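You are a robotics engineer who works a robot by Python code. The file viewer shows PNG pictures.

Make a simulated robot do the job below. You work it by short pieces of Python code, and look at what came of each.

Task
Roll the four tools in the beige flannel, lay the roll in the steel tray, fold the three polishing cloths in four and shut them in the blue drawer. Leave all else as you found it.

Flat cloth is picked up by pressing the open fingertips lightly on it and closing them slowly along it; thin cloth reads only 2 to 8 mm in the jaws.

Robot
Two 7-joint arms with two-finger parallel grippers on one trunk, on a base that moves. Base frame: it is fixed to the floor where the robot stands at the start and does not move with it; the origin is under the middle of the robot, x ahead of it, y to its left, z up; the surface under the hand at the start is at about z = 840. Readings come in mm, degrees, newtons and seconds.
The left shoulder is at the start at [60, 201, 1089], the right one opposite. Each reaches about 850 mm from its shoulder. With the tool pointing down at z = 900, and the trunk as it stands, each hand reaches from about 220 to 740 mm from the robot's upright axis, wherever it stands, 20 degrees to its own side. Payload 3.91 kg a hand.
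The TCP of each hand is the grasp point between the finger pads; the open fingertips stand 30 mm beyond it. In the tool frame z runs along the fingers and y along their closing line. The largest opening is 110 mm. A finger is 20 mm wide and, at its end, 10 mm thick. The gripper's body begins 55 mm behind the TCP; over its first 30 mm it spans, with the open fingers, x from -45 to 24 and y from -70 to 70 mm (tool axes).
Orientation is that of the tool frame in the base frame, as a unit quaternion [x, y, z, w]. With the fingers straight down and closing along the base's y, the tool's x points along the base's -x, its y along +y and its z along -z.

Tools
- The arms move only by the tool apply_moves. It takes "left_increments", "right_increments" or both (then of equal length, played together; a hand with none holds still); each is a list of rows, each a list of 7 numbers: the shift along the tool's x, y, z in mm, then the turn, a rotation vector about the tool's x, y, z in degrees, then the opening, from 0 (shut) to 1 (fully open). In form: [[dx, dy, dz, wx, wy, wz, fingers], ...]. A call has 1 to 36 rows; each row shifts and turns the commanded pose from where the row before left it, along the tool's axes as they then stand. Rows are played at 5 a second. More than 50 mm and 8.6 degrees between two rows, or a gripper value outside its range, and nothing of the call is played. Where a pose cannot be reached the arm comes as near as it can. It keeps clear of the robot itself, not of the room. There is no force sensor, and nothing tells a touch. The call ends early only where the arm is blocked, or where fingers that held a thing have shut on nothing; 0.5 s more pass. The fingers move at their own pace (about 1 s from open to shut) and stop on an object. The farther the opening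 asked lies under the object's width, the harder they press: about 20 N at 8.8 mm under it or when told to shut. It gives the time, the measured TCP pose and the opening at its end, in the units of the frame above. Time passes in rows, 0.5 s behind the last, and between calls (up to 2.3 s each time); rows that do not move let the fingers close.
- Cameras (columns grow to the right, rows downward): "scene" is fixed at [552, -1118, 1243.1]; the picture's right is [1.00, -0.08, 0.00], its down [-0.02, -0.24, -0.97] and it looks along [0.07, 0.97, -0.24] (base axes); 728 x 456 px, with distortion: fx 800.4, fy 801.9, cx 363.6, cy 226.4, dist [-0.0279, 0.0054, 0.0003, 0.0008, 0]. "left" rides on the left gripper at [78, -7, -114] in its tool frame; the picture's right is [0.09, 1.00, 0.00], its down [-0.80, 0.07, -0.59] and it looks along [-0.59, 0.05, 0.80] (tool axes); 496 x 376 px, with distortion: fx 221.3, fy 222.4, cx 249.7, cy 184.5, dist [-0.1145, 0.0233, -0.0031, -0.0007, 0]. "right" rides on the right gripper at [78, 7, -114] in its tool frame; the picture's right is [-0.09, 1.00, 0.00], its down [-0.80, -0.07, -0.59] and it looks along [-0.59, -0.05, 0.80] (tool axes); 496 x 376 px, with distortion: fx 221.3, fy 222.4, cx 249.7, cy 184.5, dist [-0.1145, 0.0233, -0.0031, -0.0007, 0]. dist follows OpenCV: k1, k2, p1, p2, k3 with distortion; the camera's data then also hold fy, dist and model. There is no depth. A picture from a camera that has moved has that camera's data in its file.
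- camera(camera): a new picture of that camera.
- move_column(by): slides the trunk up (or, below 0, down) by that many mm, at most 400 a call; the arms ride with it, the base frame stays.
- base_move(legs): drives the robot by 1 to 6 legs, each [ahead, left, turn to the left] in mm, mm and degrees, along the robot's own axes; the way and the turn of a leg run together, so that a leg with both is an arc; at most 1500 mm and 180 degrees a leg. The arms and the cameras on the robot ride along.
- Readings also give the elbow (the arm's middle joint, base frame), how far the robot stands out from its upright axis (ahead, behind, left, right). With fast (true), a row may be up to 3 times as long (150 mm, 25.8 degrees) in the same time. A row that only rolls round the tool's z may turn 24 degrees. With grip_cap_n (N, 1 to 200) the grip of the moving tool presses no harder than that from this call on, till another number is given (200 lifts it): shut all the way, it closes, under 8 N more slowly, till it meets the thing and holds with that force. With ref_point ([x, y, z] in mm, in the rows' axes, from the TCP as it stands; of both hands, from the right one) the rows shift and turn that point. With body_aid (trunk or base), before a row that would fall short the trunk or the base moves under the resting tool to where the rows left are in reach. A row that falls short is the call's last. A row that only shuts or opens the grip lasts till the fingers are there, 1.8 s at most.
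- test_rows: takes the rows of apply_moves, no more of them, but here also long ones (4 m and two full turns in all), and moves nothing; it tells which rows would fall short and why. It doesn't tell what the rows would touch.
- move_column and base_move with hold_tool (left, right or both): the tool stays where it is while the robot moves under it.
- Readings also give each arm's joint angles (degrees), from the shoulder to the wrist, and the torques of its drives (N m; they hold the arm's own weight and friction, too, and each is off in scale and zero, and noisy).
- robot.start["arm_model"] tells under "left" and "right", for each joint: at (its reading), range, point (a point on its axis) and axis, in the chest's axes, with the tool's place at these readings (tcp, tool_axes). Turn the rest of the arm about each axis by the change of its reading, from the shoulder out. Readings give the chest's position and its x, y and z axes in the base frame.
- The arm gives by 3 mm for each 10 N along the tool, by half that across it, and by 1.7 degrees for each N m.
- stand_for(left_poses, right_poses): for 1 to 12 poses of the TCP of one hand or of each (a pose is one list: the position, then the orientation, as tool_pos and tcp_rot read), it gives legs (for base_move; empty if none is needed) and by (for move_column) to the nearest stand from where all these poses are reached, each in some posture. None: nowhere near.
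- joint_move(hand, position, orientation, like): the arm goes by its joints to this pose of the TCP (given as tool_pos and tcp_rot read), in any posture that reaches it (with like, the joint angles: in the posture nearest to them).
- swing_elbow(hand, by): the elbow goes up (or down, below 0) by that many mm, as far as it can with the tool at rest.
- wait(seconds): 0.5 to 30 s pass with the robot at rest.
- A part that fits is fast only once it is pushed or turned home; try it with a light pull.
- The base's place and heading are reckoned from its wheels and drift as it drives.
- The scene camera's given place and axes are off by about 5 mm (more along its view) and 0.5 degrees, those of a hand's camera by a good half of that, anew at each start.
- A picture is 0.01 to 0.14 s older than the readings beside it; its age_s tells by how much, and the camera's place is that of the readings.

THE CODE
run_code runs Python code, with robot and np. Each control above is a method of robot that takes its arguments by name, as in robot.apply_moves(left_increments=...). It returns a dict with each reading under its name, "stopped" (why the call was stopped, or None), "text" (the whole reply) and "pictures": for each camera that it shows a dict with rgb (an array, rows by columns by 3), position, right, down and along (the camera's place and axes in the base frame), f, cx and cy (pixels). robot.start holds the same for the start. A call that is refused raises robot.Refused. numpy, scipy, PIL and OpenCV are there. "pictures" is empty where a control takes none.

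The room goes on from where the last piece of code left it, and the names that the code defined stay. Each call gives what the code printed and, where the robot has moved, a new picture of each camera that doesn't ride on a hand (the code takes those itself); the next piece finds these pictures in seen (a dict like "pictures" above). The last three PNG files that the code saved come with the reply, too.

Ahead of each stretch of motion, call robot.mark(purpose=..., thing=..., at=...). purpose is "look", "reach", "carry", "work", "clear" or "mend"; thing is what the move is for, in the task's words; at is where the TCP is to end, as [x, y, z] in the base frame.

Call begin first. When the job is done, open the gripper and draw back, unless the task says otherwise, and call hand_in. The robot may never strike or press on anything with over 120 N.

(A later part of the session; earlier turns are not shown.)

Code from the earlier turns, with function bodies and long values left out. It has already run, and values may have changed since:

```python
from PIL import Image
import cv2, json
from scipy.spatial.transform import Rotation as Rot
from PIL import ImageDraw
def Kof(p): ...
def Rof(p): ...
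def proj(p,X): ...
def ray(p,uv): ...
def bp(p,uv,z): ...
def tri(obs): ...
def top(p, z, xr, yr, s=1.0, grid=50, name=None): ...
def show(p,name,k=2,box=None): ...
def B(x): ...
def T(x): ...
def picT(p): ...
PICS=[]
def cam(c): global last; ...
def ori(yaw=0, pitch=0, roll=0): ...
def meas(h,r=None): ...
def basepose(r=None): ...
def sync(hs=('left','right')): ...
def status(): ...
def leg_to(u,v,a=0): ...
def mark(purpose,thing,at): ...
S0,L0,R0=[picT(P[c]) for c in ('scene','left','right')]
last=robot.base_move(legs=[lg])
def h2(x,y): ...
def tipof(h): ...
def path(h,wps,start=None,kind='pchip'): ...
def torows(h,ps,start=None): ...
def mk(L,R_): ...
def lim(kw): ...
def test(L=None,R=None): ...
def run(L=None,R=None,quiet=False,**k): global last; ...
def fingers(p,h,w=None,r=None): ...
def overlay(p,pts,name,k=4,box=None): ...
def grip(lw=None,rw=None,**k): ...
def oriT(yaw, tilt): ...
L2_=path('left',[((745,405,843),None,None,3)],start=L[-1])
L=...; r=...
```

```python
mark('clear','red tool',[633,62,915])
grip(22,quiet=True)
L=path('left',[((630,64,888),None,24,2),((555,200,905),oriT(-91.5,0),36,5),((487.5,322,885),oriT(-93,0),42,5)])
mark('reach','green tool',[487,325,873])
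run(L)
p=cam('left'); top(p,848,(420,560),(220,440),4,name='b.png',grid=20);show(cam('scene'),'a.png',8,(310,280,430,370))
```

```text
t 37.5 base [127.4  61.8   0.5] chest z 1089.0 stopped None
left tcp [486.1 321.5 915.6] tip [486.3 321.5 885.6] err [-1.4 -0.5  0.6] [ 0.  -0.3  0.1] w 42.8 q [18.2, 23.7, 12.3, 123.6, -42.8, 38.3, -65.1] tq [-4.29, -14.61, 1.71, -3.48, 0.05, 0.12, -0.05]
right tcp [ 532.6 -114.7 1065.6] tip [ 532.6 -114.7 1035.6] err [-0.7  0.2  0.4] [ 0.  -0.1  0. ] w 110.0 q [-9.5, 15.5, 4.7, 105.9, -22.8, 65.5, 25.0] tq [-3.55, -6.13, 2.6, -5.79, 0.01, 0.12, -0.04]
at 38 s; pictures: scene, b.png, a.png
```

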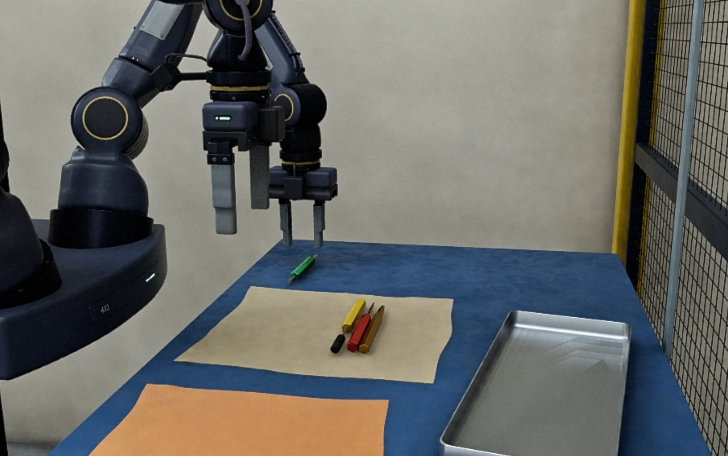

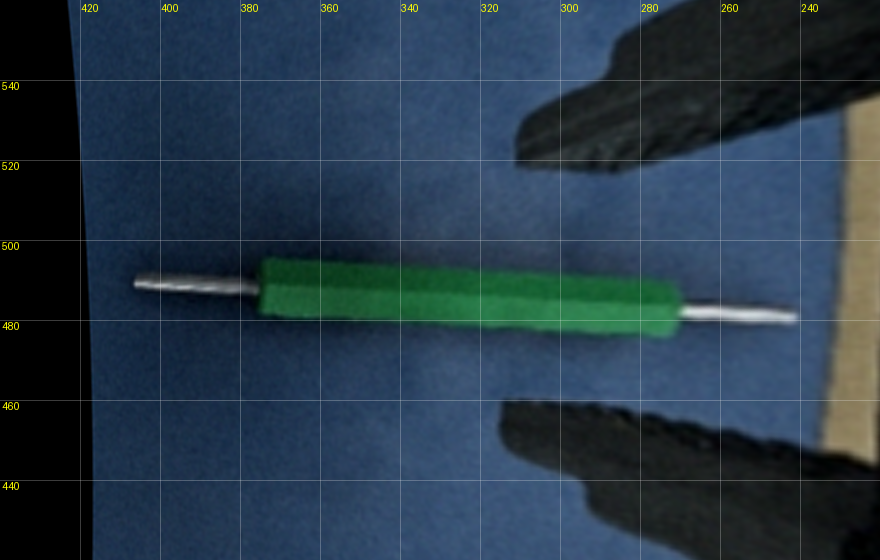

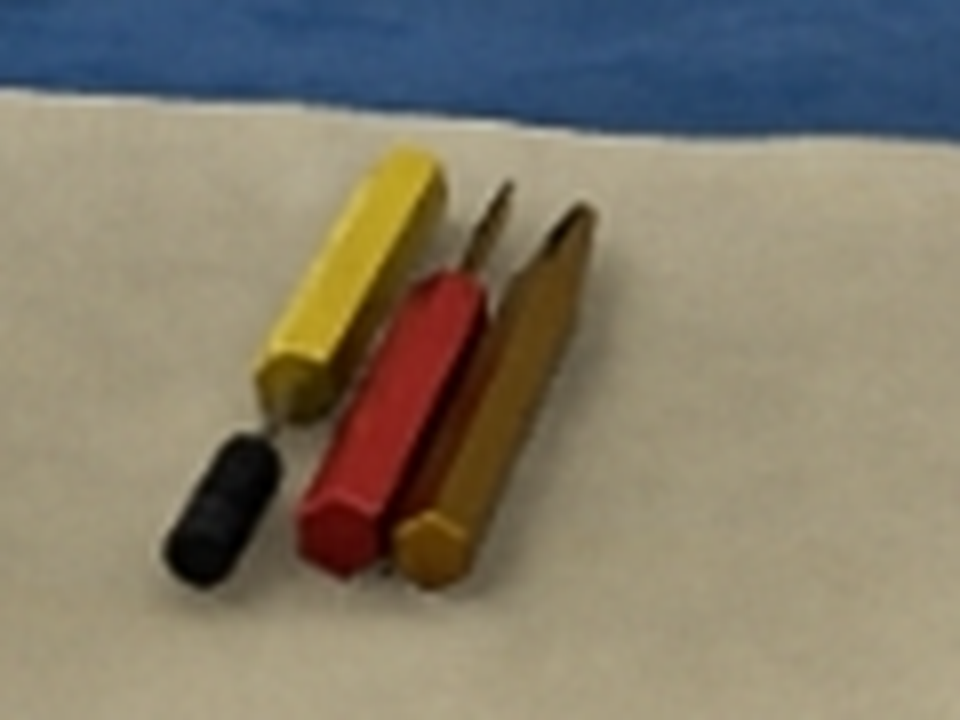

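```python
run(path('left',[((484.8,324,853),None,None,2),((484.8,324,843.3),None,None,2)]),quiet=True)
grip(0)
if last['left_width']>6:
    L=path('left',[((490,316,885),None,None,3),((565,190,905),oriT(-91.5,0),None,4),((638,72,890),oriT(-90,0),None,5),((640.3,65,870),None,None,2),((640.3,65,860),None,None,2)])
    mark('carry','green tool',[640,65,890])
    run(L)
    p=cam('left'); show(p,'a.png'); show(cam('scene'),'b.png',8,(310,280,430,370))
```

```text
t 39.6 base [127.4  61.8   0.5] chest z 1089.1 stopped None
left tcp [483.3 323.5 874.1] tip [483.4 323.6 844.1] err [-1.5 -0.5  0.8] [ 0.1 -0.2  0.1] w 14.0 q [17.2, 30.3, 7.4, 124.3, -50.0, 31.2, -59.5] tq [-3.75, -15.49, 1.51, -2.13, 0.05, 0.08, -0.14]
right tcp [ 532.5 -114.8 1065.6] tip [ 532.5 -114.8 1035.6] err [-0.8  0.2  0.4] [ 0.  -0.1  0. ] w 110.0 q [-9.5, 15.5, 4.7, 105.9, -22.8, 65.5, 25.0] tq [-3.49, -5.84, 2.68, -5.96, 0.0, 0.11, -0.05]
t 43.3 base [127.4  61.8   0.5] chest z 1088.6 stopped None
left tcp [639.4  64.5 890.2] tip [639.5  64.4 860.2] err [-0.9 -0.5  0.2] [-0.1 -0.2  0.2] w 14.0 q [-12.9, 60.0, 16.1, 80.7, -40.3, 55.9, -40.4] tq [-6.72, -25.09, 2.6, -4.43, 0.0, 0.07, -0.05]
right tcp [ 532.6 -115.5 1065.5] tip [ 532.6 -115.5 1035.5] err [-0.7 -0.5  0.3] [ 0.  -0.1  0. ] w 110.0 q [-9.6, 15.4, 4.7, 105.9, -22.8, 65.6, 25.0] tq [-3.45, -6.1, 2.6, -5.94, 0.01, 0.13, -0.02]
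at 43 s; pictures: scene, a.png, b.png
```

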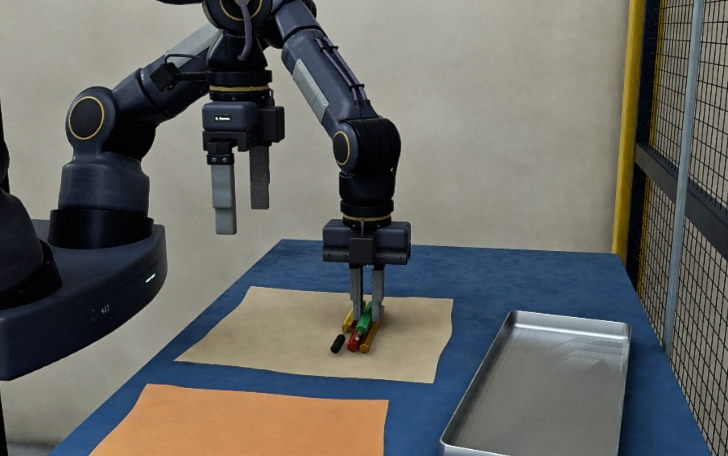

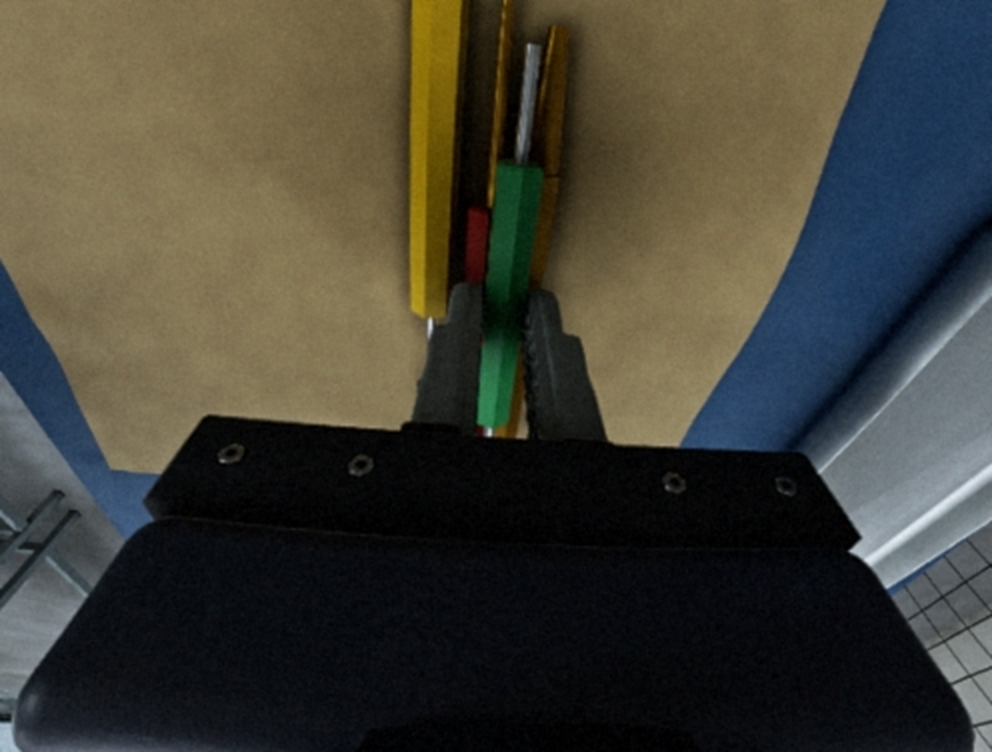

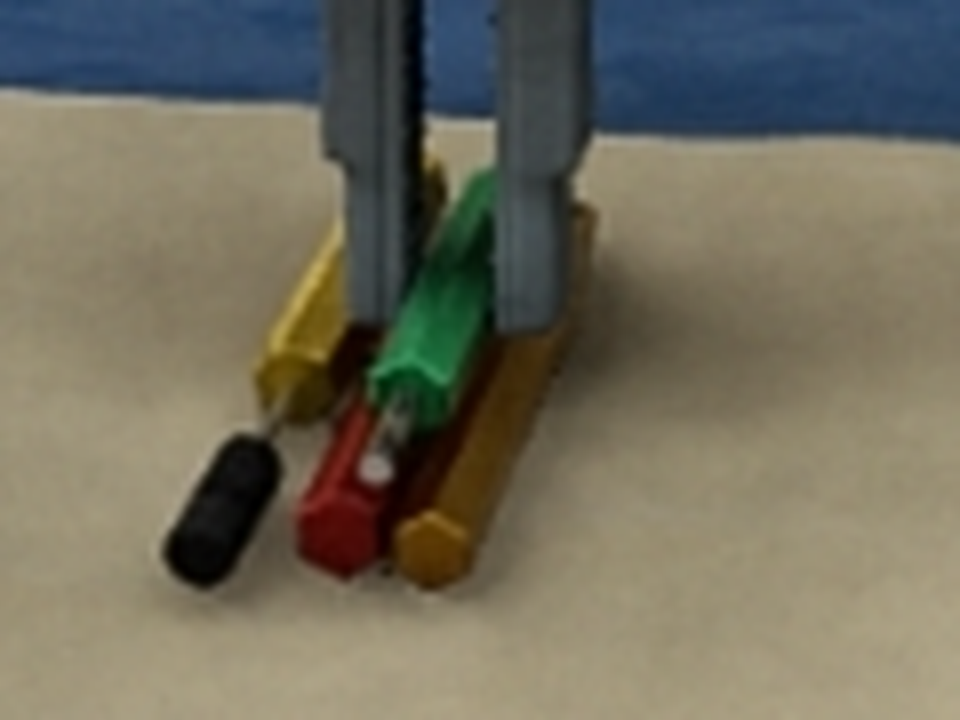

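```python
mark('clear','green tool',[642,70,920])
grip(22,quiet=True)
L=path('left',[((642,68,892),None,24,2),((690,135,905),None,36,5),((726,188,880),None,46,6)])
R=path('right',[((580,-105,1000),ori(28),90,4),((680,-65,930),ori(65),62,5),((722,-46,880),ori(90),46,4)])
r=test(L,R)
if 'every row' in r['text']:
    mark('reach','beige flannel',[726,188,910])
    run(L,R)
    pl=cam('left');pr=cam('right')
    top(pl,842,(600,850),(0,320),4,name='a.png',grid=20);top(pr,842,(600,850),(-170,150),4,name='b.png',grid=20)
```

```text
{'left_increments': (np.float64(20.8), np.float64(0.0), 13), 'right_increments': (np.float64(28.9), np.float64(7.4), 13)}
every row is in reach
t 48.4 base [127.4  61.8   0.5] chest z 1088.6 stopped None
left tcp [724.7 188.3 910.6] tip [724.7 188.5 880.6] err [-1.3  0.3  0.6] [0.3 0.  0.1] w 46.8 q [-0.5, 59.6, 16.3, 66.0, -38.3, 64.8, -61.3] tq [-7.47, -26.5, 2.42, -5.07, -0.02, 0.01, -0.08]
right tcp [720.2 -46.  911.6] tip [720.3 -45.9 881.6] err [-1.8 -0.   1.6] [ 0.2 -0.1  0.1] w 46.5 q [-1.2, 59.2, 16.8, 67.5, -38.5, 63.9, -59.2] tq [-6.79, -13.46, 3.61, -4.53, 0.02, 0.03, -0.01]
at 48 s; pictures: scene, a.png, b.png
```

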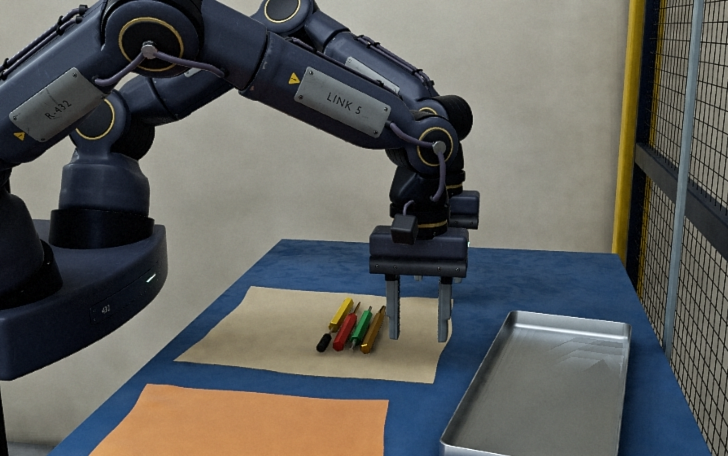

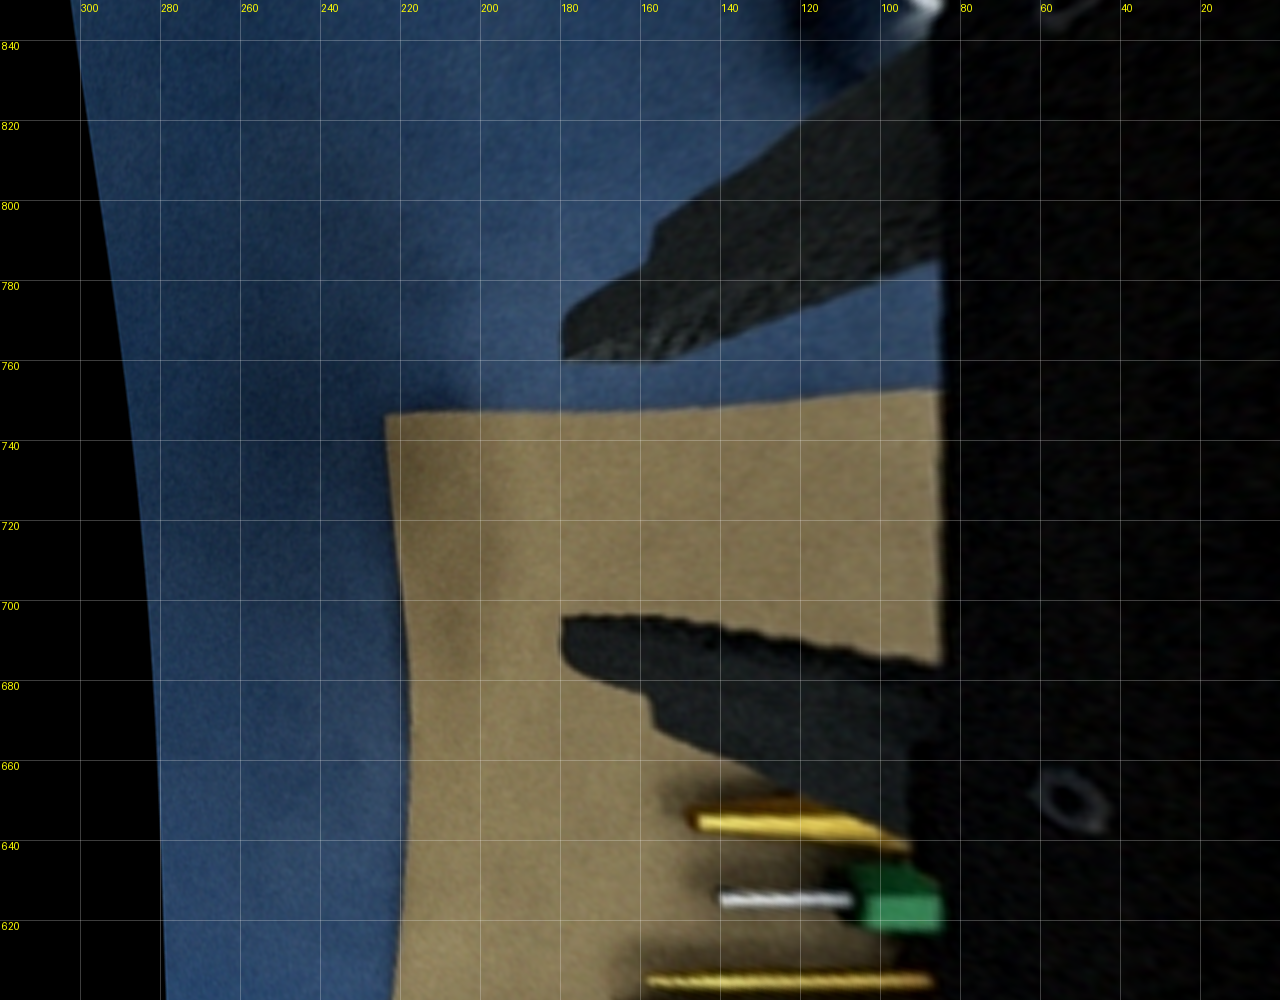

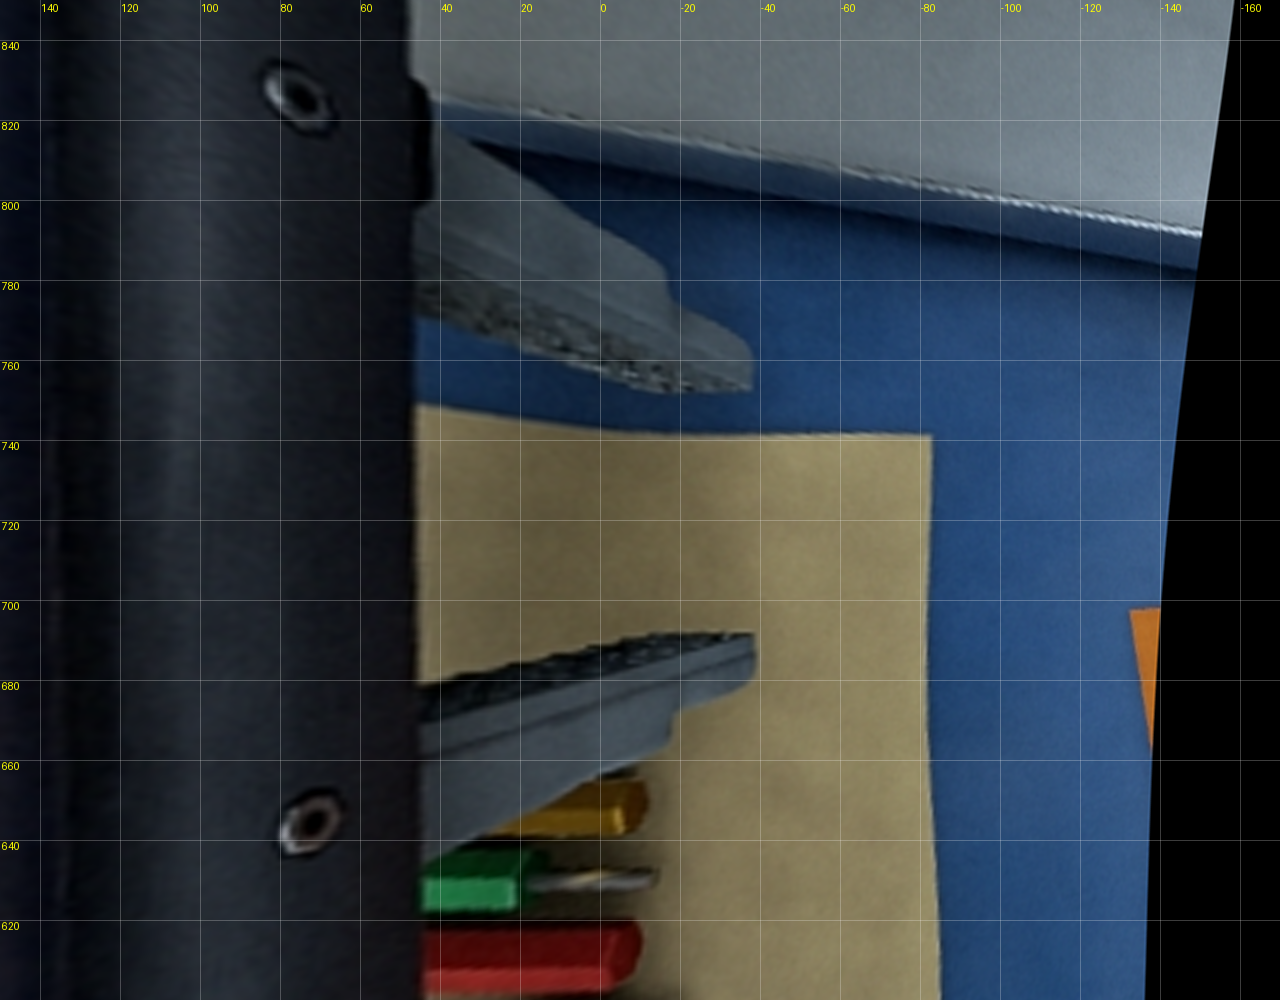

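```python
L0['name']='left';R0['name']='right';S0['name']='scene'
ALL=[L0,R0,S0]+[p for p in PICS if p['name']!='scene']
PTS={'fFL':(745,224,841),'fFR':(740,-82,841),'fNL':(423,231,841),'fNR':(420,-72,841),'oFL':(696,-131,841),'oFR':(708,-413,841),'oNL':(414,-139,841),'oNR':(426,-417,841),'wFL':(708,-472,841)}
def refine(p,uv,win=4):
    im=p['rgb'].astype(np.float32); g=(im[...,0]-im[...,2]*0.6)
    g=cv2.GaussianBlur(g,(0,0),0.7)
    c=np.array([[uv]],np.float32)
    c=cv2.cornerSubPix(g,c,(win+3,win+3),(-1,-1),(3,50,0.01))
    c=cv2.cornerSubPix(g,c,(win,win),(1,1),(3,50,0.01))
    return c[0,0].astype(float)
cands=[]
for i,p in enumerate(ALL):
    for k,X in PTS.items():
        uv=proj(p,X)[0]; H,W=p['rgb'].shape[:2]
        if 9<uv[0]<W-9 and 9<uv[1]<H-9:
            c=refine(p,uv); patch=p['rgb'][int(c[1])-8:int(c[1])+9,int(c[0])-8:int(c[0])+9]
            if patch.shape[:2]==(17,17) and np.median(patch.max(2))>70: cands.append((i,k,c))
def sheet(items,name):
    n=len(items); cols=10; S=Image.new('RGB',(cols*130,((n-1)//cols+1)*130))
    for j,(p,lab,c) in enumerate(items):
        x0,y0=int(c[0])-10,int(c[1])-10
        I=Image.fromarray(p['rgb']).crop((x0,y0,x0+21,y0+21)).resize((126,126),Image.BICUBIC); D=ImageDraw.Draw(I)
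        x,y=(c[0]-x0+.5)*6,(c[1]-y0+.5)*6; D.ellipse([x-2,y-2,x+2,y+2],fill=(255,0,0)); D.text((2,2),f'{j} {lab}',fill=(255,255,0))
        S.paste(I,((j%cols)*130,(j//cols)*130))
    S.save(name)
sheet([(ALL[i],f"{i}{ALL[i]['name'][0]} {k}",c) for i,k,c in cands],'a.png')
show(L0,'b.png',6,(140,120,370,200)); show(R0,'c.png',6,(140,120,370,200))
```

```text
at 48 s; pictures: a.png, b.png, c.png
```

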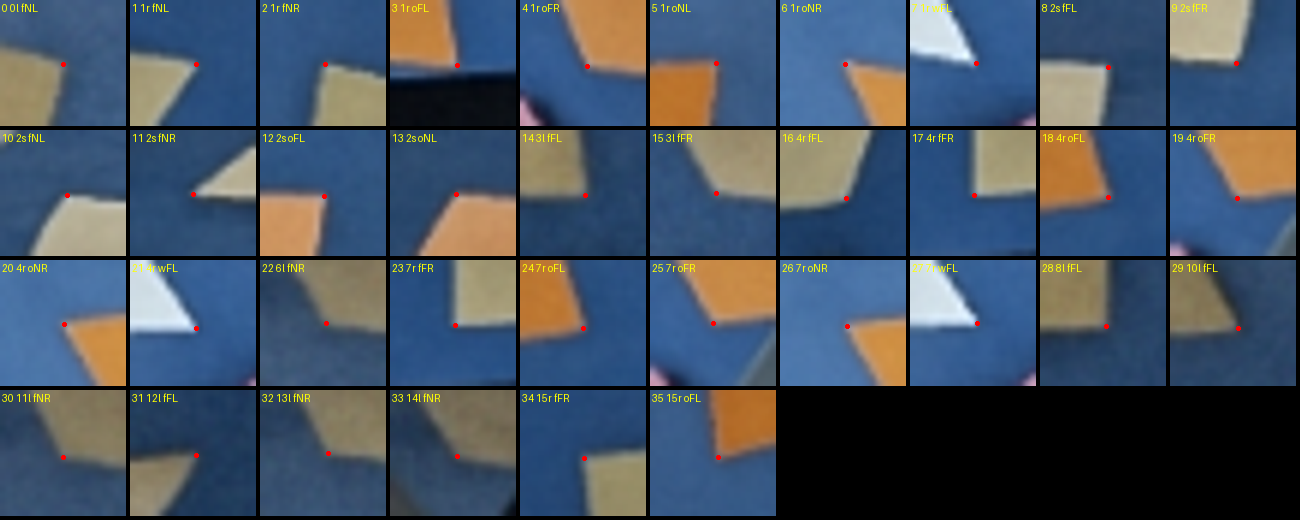

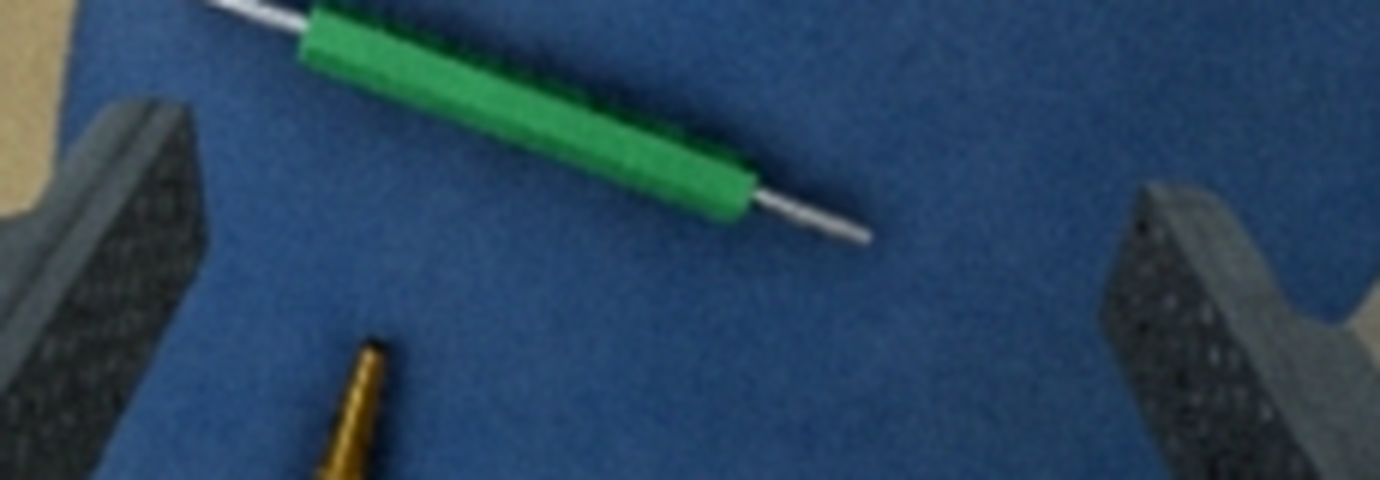

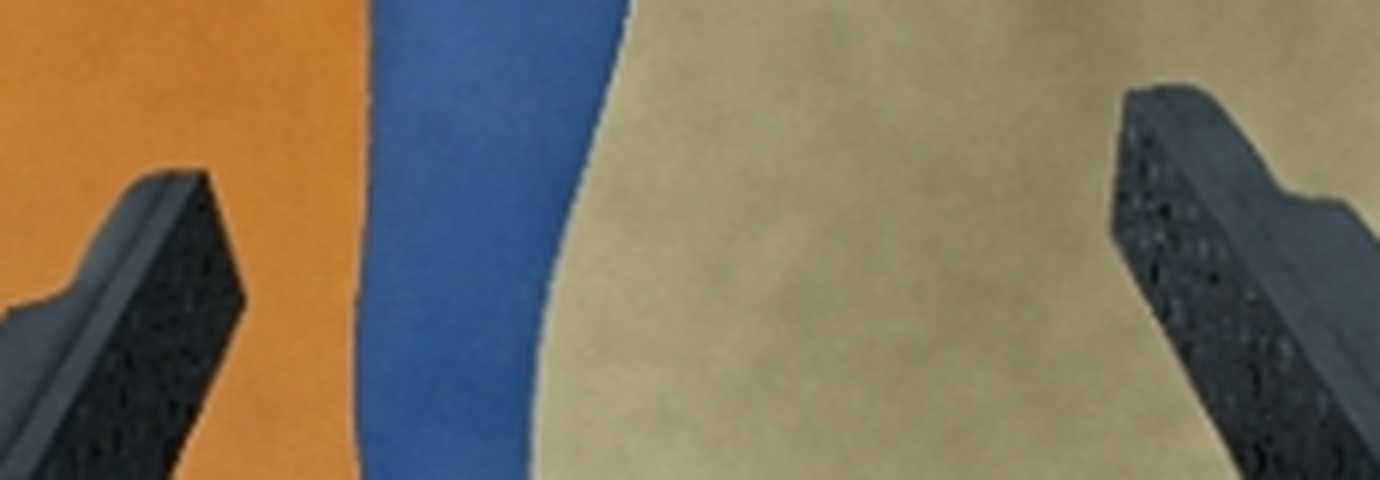

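```python
from scipy.optimize import least_squares
def corr(p,d):
    q=dict(p); M=Rof(p)
    q['position']=p['position']+M.T@d[:3]
    M2=Rot.from_rotvec(np.radians(d[3:])).as_matrix()@M
    q['right'],q['down'],q['along']=M2
    return q
def drift(p,e):
    q=dict(p); Q=Rot.from_rotvec([0,0,np.radians(e[2])]).as_matrix()
    q['position']=Q@p['position']+np.array([e[0],e[1],0])
    for k in ('right','down','along'): q[k]=Q@p[k]
    return q
FO={'left':[(188,103),(208,248),(1146,186),(1100,318)],'right':[(205,171),(247,300),(1127,92),(1111,232)]}
FO={h:np.array(v)/6+np.array([140,120])-.5 for h,v in FO.items()}
keys=list(PTS)
def unpack(x): return {'left':x[0:6],'right':x[6:12],'scene':x[12:18]},x[18:21],x[21],x[22:24],x[24:].reshape(-1,2)
def res(x):
    D,e,z,fg,XY=unpack(x); out=[]
    for i,k,c in cands:
        p=corr(ALL[i],D[ALL[i]['name']])
        if i<2: p=drift(p,e)
        X=np.r_[XY[keys.index(k)],z]
        out+=list((proj(p,X)[0]-c)/0.6)
    for h,p in (('left',L0),('right',R0)):
        tp,R=meas(h,robot.start)
        F=np.array([tp+R@np.array([xx*fg[0],s*(55+fg[1]),30]) for s in (-1,1) for xx in (1,-1)])
        out+=list(((proj(corr(p,D[h]),F)-FO[h])/0.5).ravel())
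    for h in ('left','right'): out+=list(D[h]/np.array([2.5,2.5,4,.3,.3,.3]))
    out+=list(D['scene']/np.array([5,5,8,.5,.5,.5])); out+=list(e/np.array([3,3,.5])); out+=[(fg[0]-10)/.5,fg[1]/1.0]
    return np.array(out)
x0=np.r_[np.zeros(21),841,10,0,np.array([PTS[k][:2] for k in keys],float).ravel()]
sol=least_squares(res,x0,loss='soft_l1')
D,e,z,fg,XY=unpack(sol.x)
np.set_printoptions(precision=2)
print(D,e,z,fg,dict(zip(keys,XY))); print(np.sqrt(np.mean(sol.fun**2))); print(sol.fun[:88])
cov=np.linalg.inv(sol.jac.T@sol.jac); print(np.sqrt(np.diag(cov))[:24])
np.set_printoptions(precision=1)
```

```text
{'left': array([-2.95, -2.13,  4.7 , -0.01, -0.32,  0.12]), 'right': array([-0.11,  1.09, -2.27, -0.01,  0.05, -0.2 ]), 'scene': array([-0.95,  0.87,  1.32,  0.28, -0.04, -0.18])} [-2.47 -0.51  0.13] 839.7037900671022 [9.56 1.16] {'fFL': array([745.35, 222.41]), 'fFR': array([741.96, -82.  ]), 'fNL': array([420.25, 232.85]), 'fNR': array([415.97, -70.59]), 'oFL': array([ 696.81, -132.93]), 'oFR': array([ 708.09, -415.83]), 'oNL': array([ 412.02, -138.5 ]), 'oNR': array([ 423.54, -421.  ]), 'wFL': array([ 709.18, -477.69])}
0.38303704439245784
[-0.09  0.    0.29  0.2   0.36 -0.69 -0.62  0.28 -0.03  0.03 -0.23 -0.23  0.19  0.33 -0.05  0.1   0.13 -0.25  0.07  0.07 -0.08  0.35 -0.13 -0.02 -0.24  0.2
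  0.23 -0.3   0.01  0.32 -0.75 -0.07  0.15  0.33 -0.21 -0.3  -0.06 -0.09  0.03 -0.05 -0.24 -0.33 -0.14 -0.11  0.78 -0.08  0.14  0.06  0.06  0.08 -0.    0.01
 -0.07  0.11  0.17  0.02 -0.35 -0.39  0.88 -0.06  0.18 -0.12  0.07  0.36 -0.14 -0.49  0.08  0.66 -0.18  0.36 -0.05  0.21  0.38  0.16 -0.71  0.08 -0.22 -0.36
  0.16  0.23  0.27 -0.38  0.04  0.15 -0.04  0.03 -0.04 -0.06]
[0.41 0.55 0.86 0.18 0.1  0.08 0.46 0.46 1.09 0.14 0.12 0.12 2.81 2.64 3.29 0.14 0.15 0.13 0.93 1.41 0.12 0.97 0.16 0.35]
at 48 s; pictures: none, as the robot has not moved
```

```python
CAL={k:v.copy() for k,v in D.items()}
def cam(c):
    r=robot.camera(camera=c)
    q=corr(picT(r['pictures'][c]),CAL[c]); q['name']=c; PICS.append(q); return q
pl=cam('left');pr=cam('right')
def sample(p,X):
    uv=proj(p,X.reshape(-1,3)).astype(np.float32).reshape(X.shape[0],X.shape[1],2)
    return cv2.remap(p['rgb'].astype(np.float32),uv[...,0],uv[...,1],cv2.INTER_LINEAR)
def edge(p,axis,along,across,z=840):
    A,C=np.meshgrid(along,across,indexing='ij')
    X=np.stack([C,A,np.full(A.shape,z)],-1) if axis=='v' else np.stack([A,C,np.full(A.shape,z)],-1)
    im=sample(p,X); g=(im[...,0]-im[...,2])
    a=g[:,:8].mean(1,keepdims=True); b=g[:,-8:].mean(1,keepdims=True)
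    f=np.clip((g-b)/(a-b),-0.2,1.2)
    return across[0]+f.sum(1)*(across[1]-across[0])
try:
    import matplotlib; matplotlib.use('Agg'); import matplotlib.pyplot as plt
except Exception as ex: print(ex); plt=None
v1=np.arange(92,220,1.); e1=edge(pl,'v',v1,np.arange(739,757,.25))
v2=np.arange(-79,44,1.); e2=edge(pr,'v',v2,np.arange(736,751,.25))
u3=np.arange(560,742,1.); e3=edge(pl,'u',u3,np.arange(210,230,.25))
u4=np.arange(520,738,1.); e4=edge(pr,'u',u4,np.arange(-72,-92,-.25))
I=Image.new('RGB',(1400,900),'white');Dd=ImageDraw.Draw(I)
for j,(a,e_) in enumerate([(v1,e1),(v2,e2),(u3,e3),(u4,e4)]):
    pts=[((x-a[0])*6+20,110+j*220-(y-e_.mean())*25) for x,y in zip(a,e_)]; Dd.line(pts,fill=(0,0,0))
    for x in a[::10]: Dd.text(((x-a[0])*6+20,205+j*220),str(int(x)),fill=(200,0,0))
I.save('a.png'); print(e1[::10],e2[::10])
```

```text
No module named 'matplotlib'
[750.9 750.5 749.5 748.4 747.4 746.4 745.5 744.2 744.1 744.9 745.2 745.5 745.7] [742.2 742.6 742.8 742.8 742.7 742.5 742.5 742.9 743.7 744.7 746.2 747.5 748.8]
at 48 s; pictures: a.png
```

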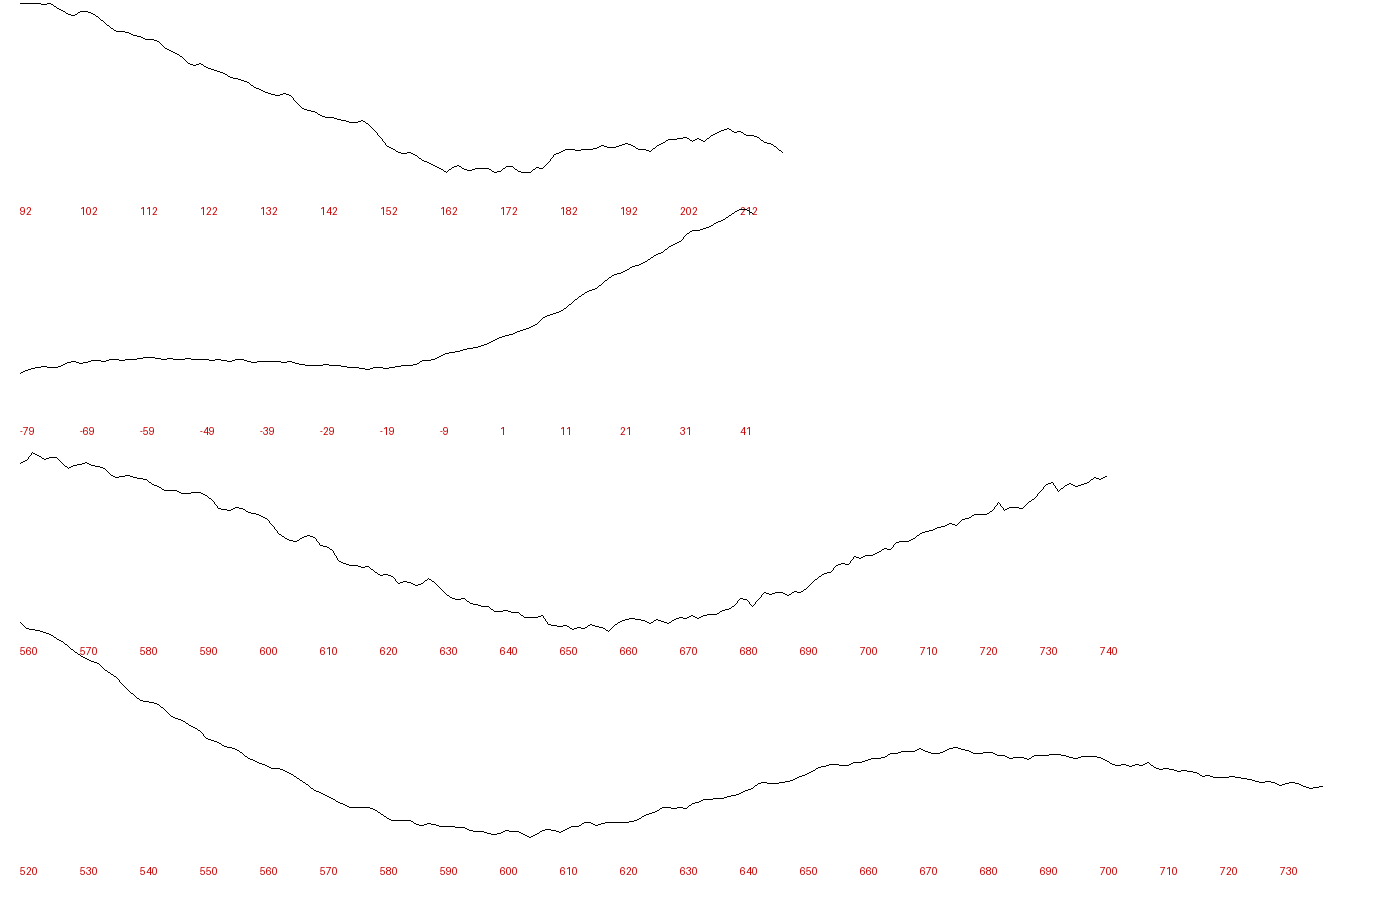

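```python
eL,eR=745.2,742.7
L=path('left',[((eL-14+1.2,188,850),None,32,3),((eL-14+1.2,188,837),None,None,3)])
R=path('right',[((eR-14+1.6,-46,850),None,32,3),((eR-14+1.6,-46,836.5),None,None,3)])
mark('reach','beige flannel',[eL-14,188,867])
run(L,R)
pl=cam('left');pr=cam('right')
def duo(a,b,name,box=(130,60,370,240),k=3):
    I=Image.new('RGB',(2*k*(box[2]-box[0]),k*(box[3]-box[1])))
    for j,p in enumerate((a,b)):
        im=p['rgb'].astype(float); g=min(2.2,max(1,190/np.percentile(im[box[1]:box[3],box[0]:box[2]],99)))
        J=Image.fromarray(np.clip(im*g,0,255).astype(np.uint8)).crop(box); I.paste(J.resize((J.size[0]*k,J.size[1]*k),Image.LANCZOS),(j*k*(box[2]-box[0]),0))
    I.save(name)
duo(pl,pr,'a.png'); show(cam('scene'),'b.png',6,(290,260,500,400))
```

```text
t 49.8 base [127.4  61.8   0.5] chest z 1088.9 stopped None
left tcp [731.9 188.4 871.3] tip [731.9 188.6 841.3] err [-0.5  0.4  4.3] [0.3 0.  0.2] w 32.0 q [0.2, 64.5, 15.1, 63.5, -39.1, 61.8, -61.7] tq [-6.13, -21.33, 1.62, -3.52, 0.01, -0.1, -0.11]
right tcp [729.1 -45.6 871.2] tip [729.2 -45.5 841.2] err [-1.2  0.4  4.7] [ 0.2 -0.1  0.1] w 32.5 q [-0.5, 64.5, 15.6, 64.5, -39.4, 61.1, -59.8] tq [-5.79, -10.67, 2.54, -3.29, -0.03, -0.11, -0.06]
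at 50 s; pictures: scene, a.png, b.png
```

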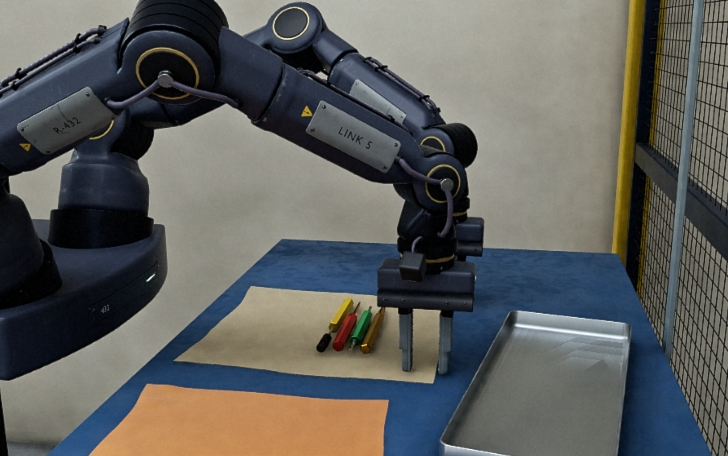

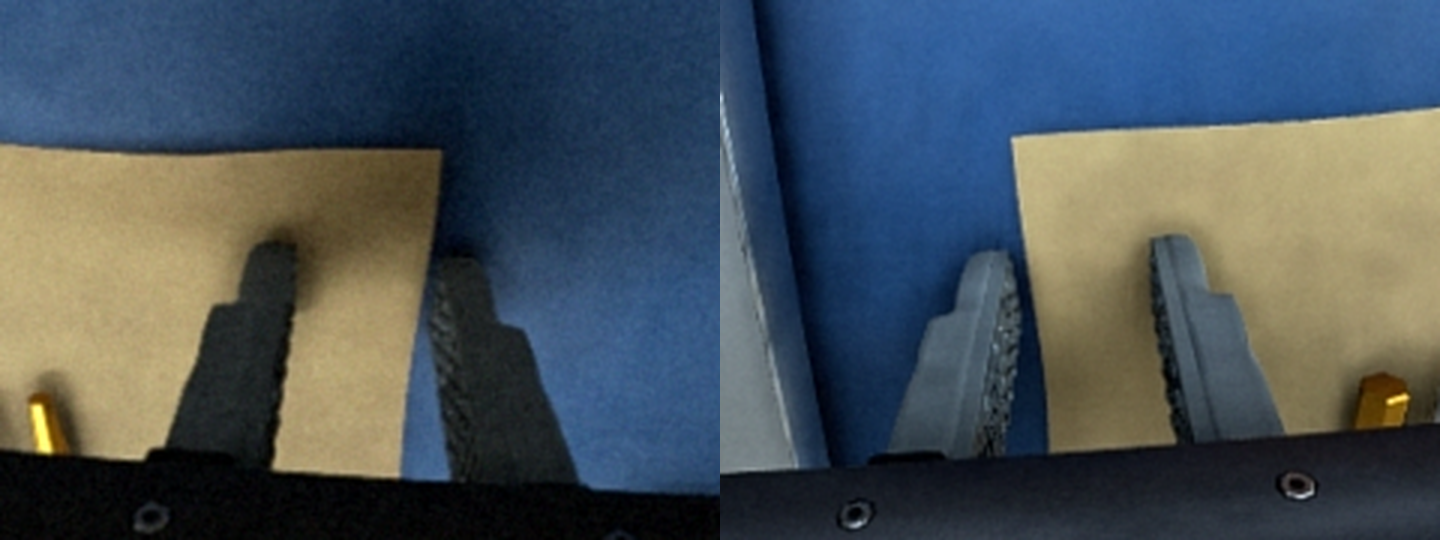

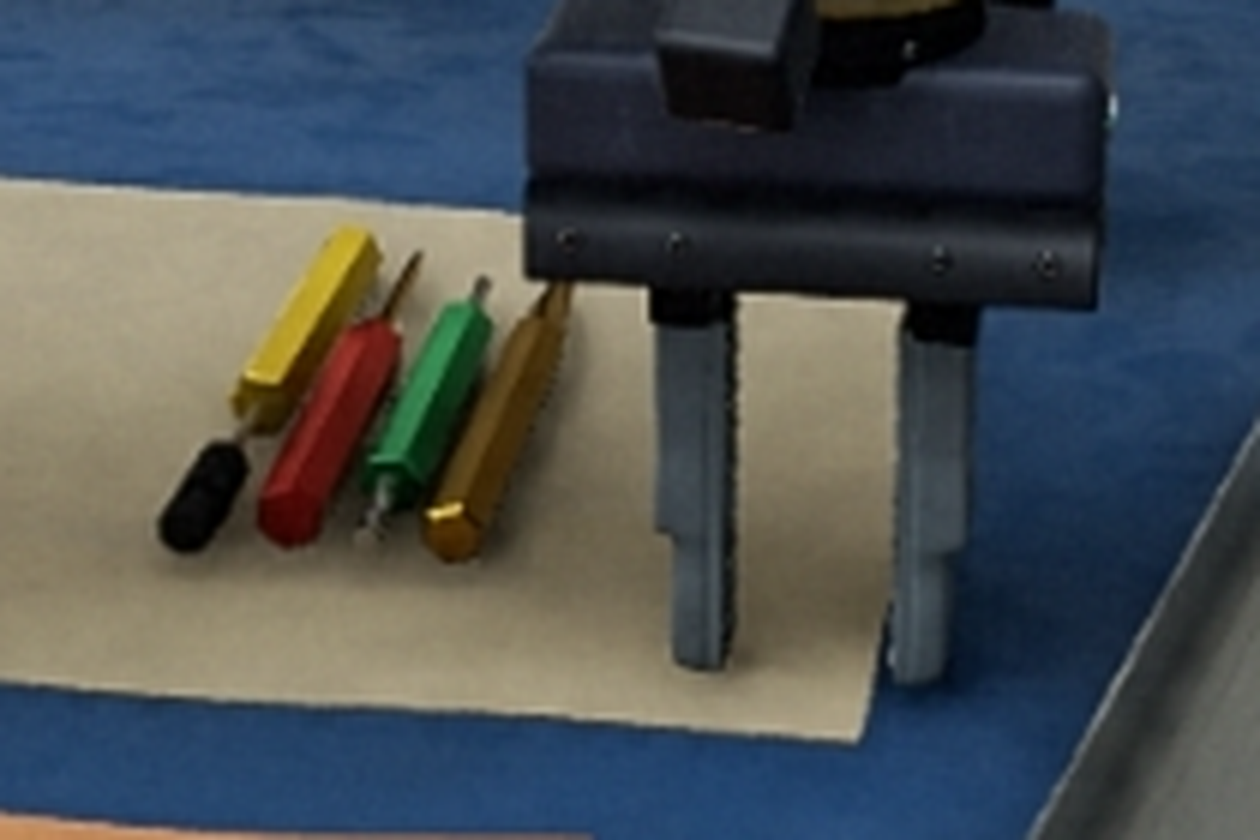

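```python
mark('work','beige flannel',[eL-30,188,867])
L=path('left',[(tipof('left')+[-8,0,0.7],None,16,4)],kind='lin')
R=path('right',[(tipof('right')+[-8,0,0.7],None,16,4)],kind='lin')
run(L,R)
pl=cam('left');pr=cam('right')
duo(pl,pr,'a.png'); show(cam('scene'),'b.png',6,(290,260,500,400))
```

```text
t 51.1 base [127.4  61.8   0.5] chest z 1088.8 stopped None
left tcp [724.6 188.  871.3] tip [724.6 188.  841.3] err [ 0.2 -0.   3.6] [ 0.1 -0.1  0.2] w 15.2 q [1.2, 63.5, 16.6, 66.1, -40.8, 61.0, -60.0] tq [-6.1, -22.2, 1.48, -2.68, -0.03, 0.12, -0.01]
right tcp [722.3 -46.  871.2] tip [722.4 -45.8 841.2] err [-0. -0.  4.] [ 0.4 -0.3  0.1] w 15.5 q [-0.4, 63.4, 15.5, 66.9, -39.6, 59.9, -58.9] tq [-5.64, -11.19, 2.34, -2.27, -0.04, 0.21, 0.0]
at 51 s; pictures: scene, a.png, b.png
```

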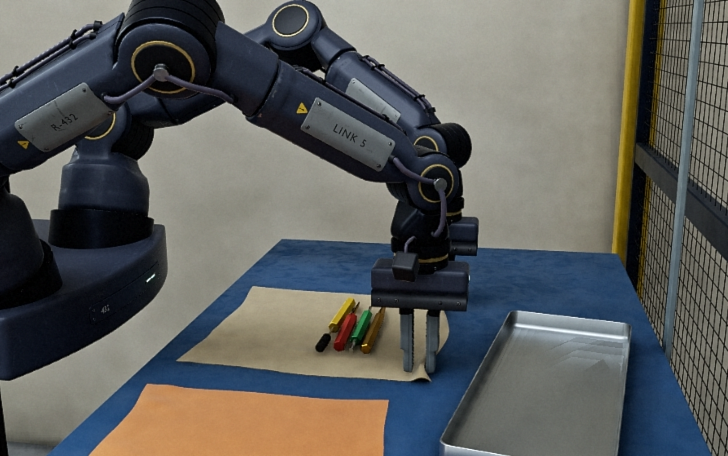

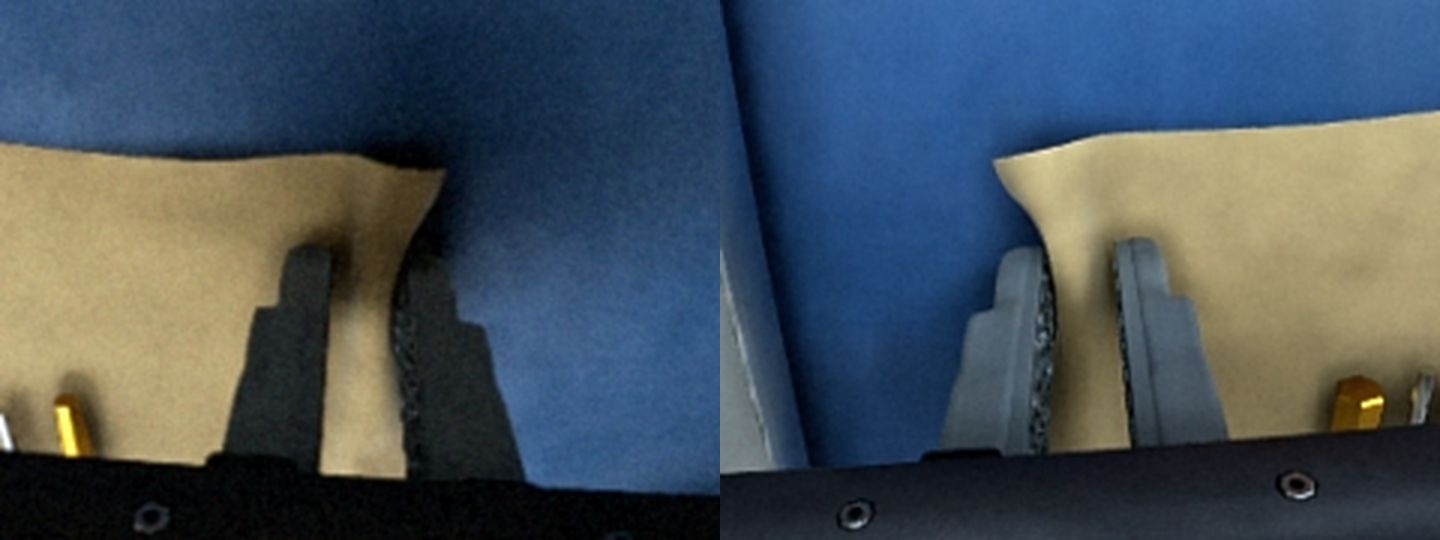

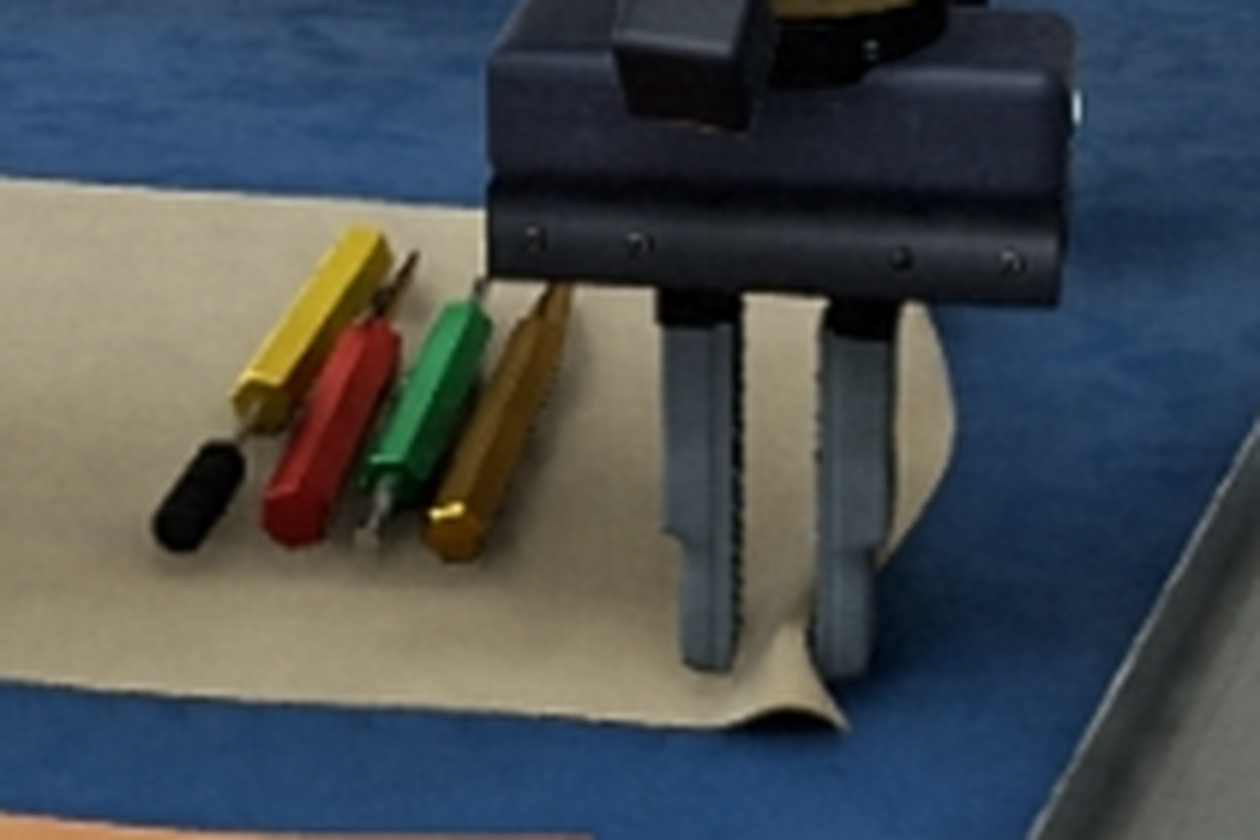

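```python
L=path('left',[(tipof('left')+[-6.5,0,0.7],None,0,4),(None,None,0,2)],kind='lin')
R=path('right',[(tipof('right')+[-6.5,0,0.7],None,0,4),(None,None,0,2)],kind='lin')
run(L,R)
pl=cam('left');pr=cam('right')
duo(pl,pr,'a.png'); show(cam('scene'),'b.png',6,(290,260,500,400))
```

```text
t 52.5 base [127.4  61.8   0.5] chest z 1088.8 stopped None
left tcp [717.8 188.1 871.3] tip [717.9 188.1 841.3] err [-0.1  0.1  2.9] [ 0.  -0.2  0.2] w 7.0 q [1.3, 62.4, 16.5, 68.5, -41.0, 59.8, -59.2] tq [-6.3, -23.92, 1.88, -3.43, -0.05, 0.1, -0.04]
right tcp [715.5 -45.7 871.2] tip [715.6 -45.5 841.2] err [-0.3  0.3  3.3] [ 0.4 -0.3 -0.1] w 7.2 q [-0.4, 62.4, 15.2, 69.1, -39.7, 58.9, -57.9] tq [-6.02, -11.74, 2.93, -3.15, 0.03, 0.24, -0.02]
at 54 s; pictures: scene, a.png, b.png
```

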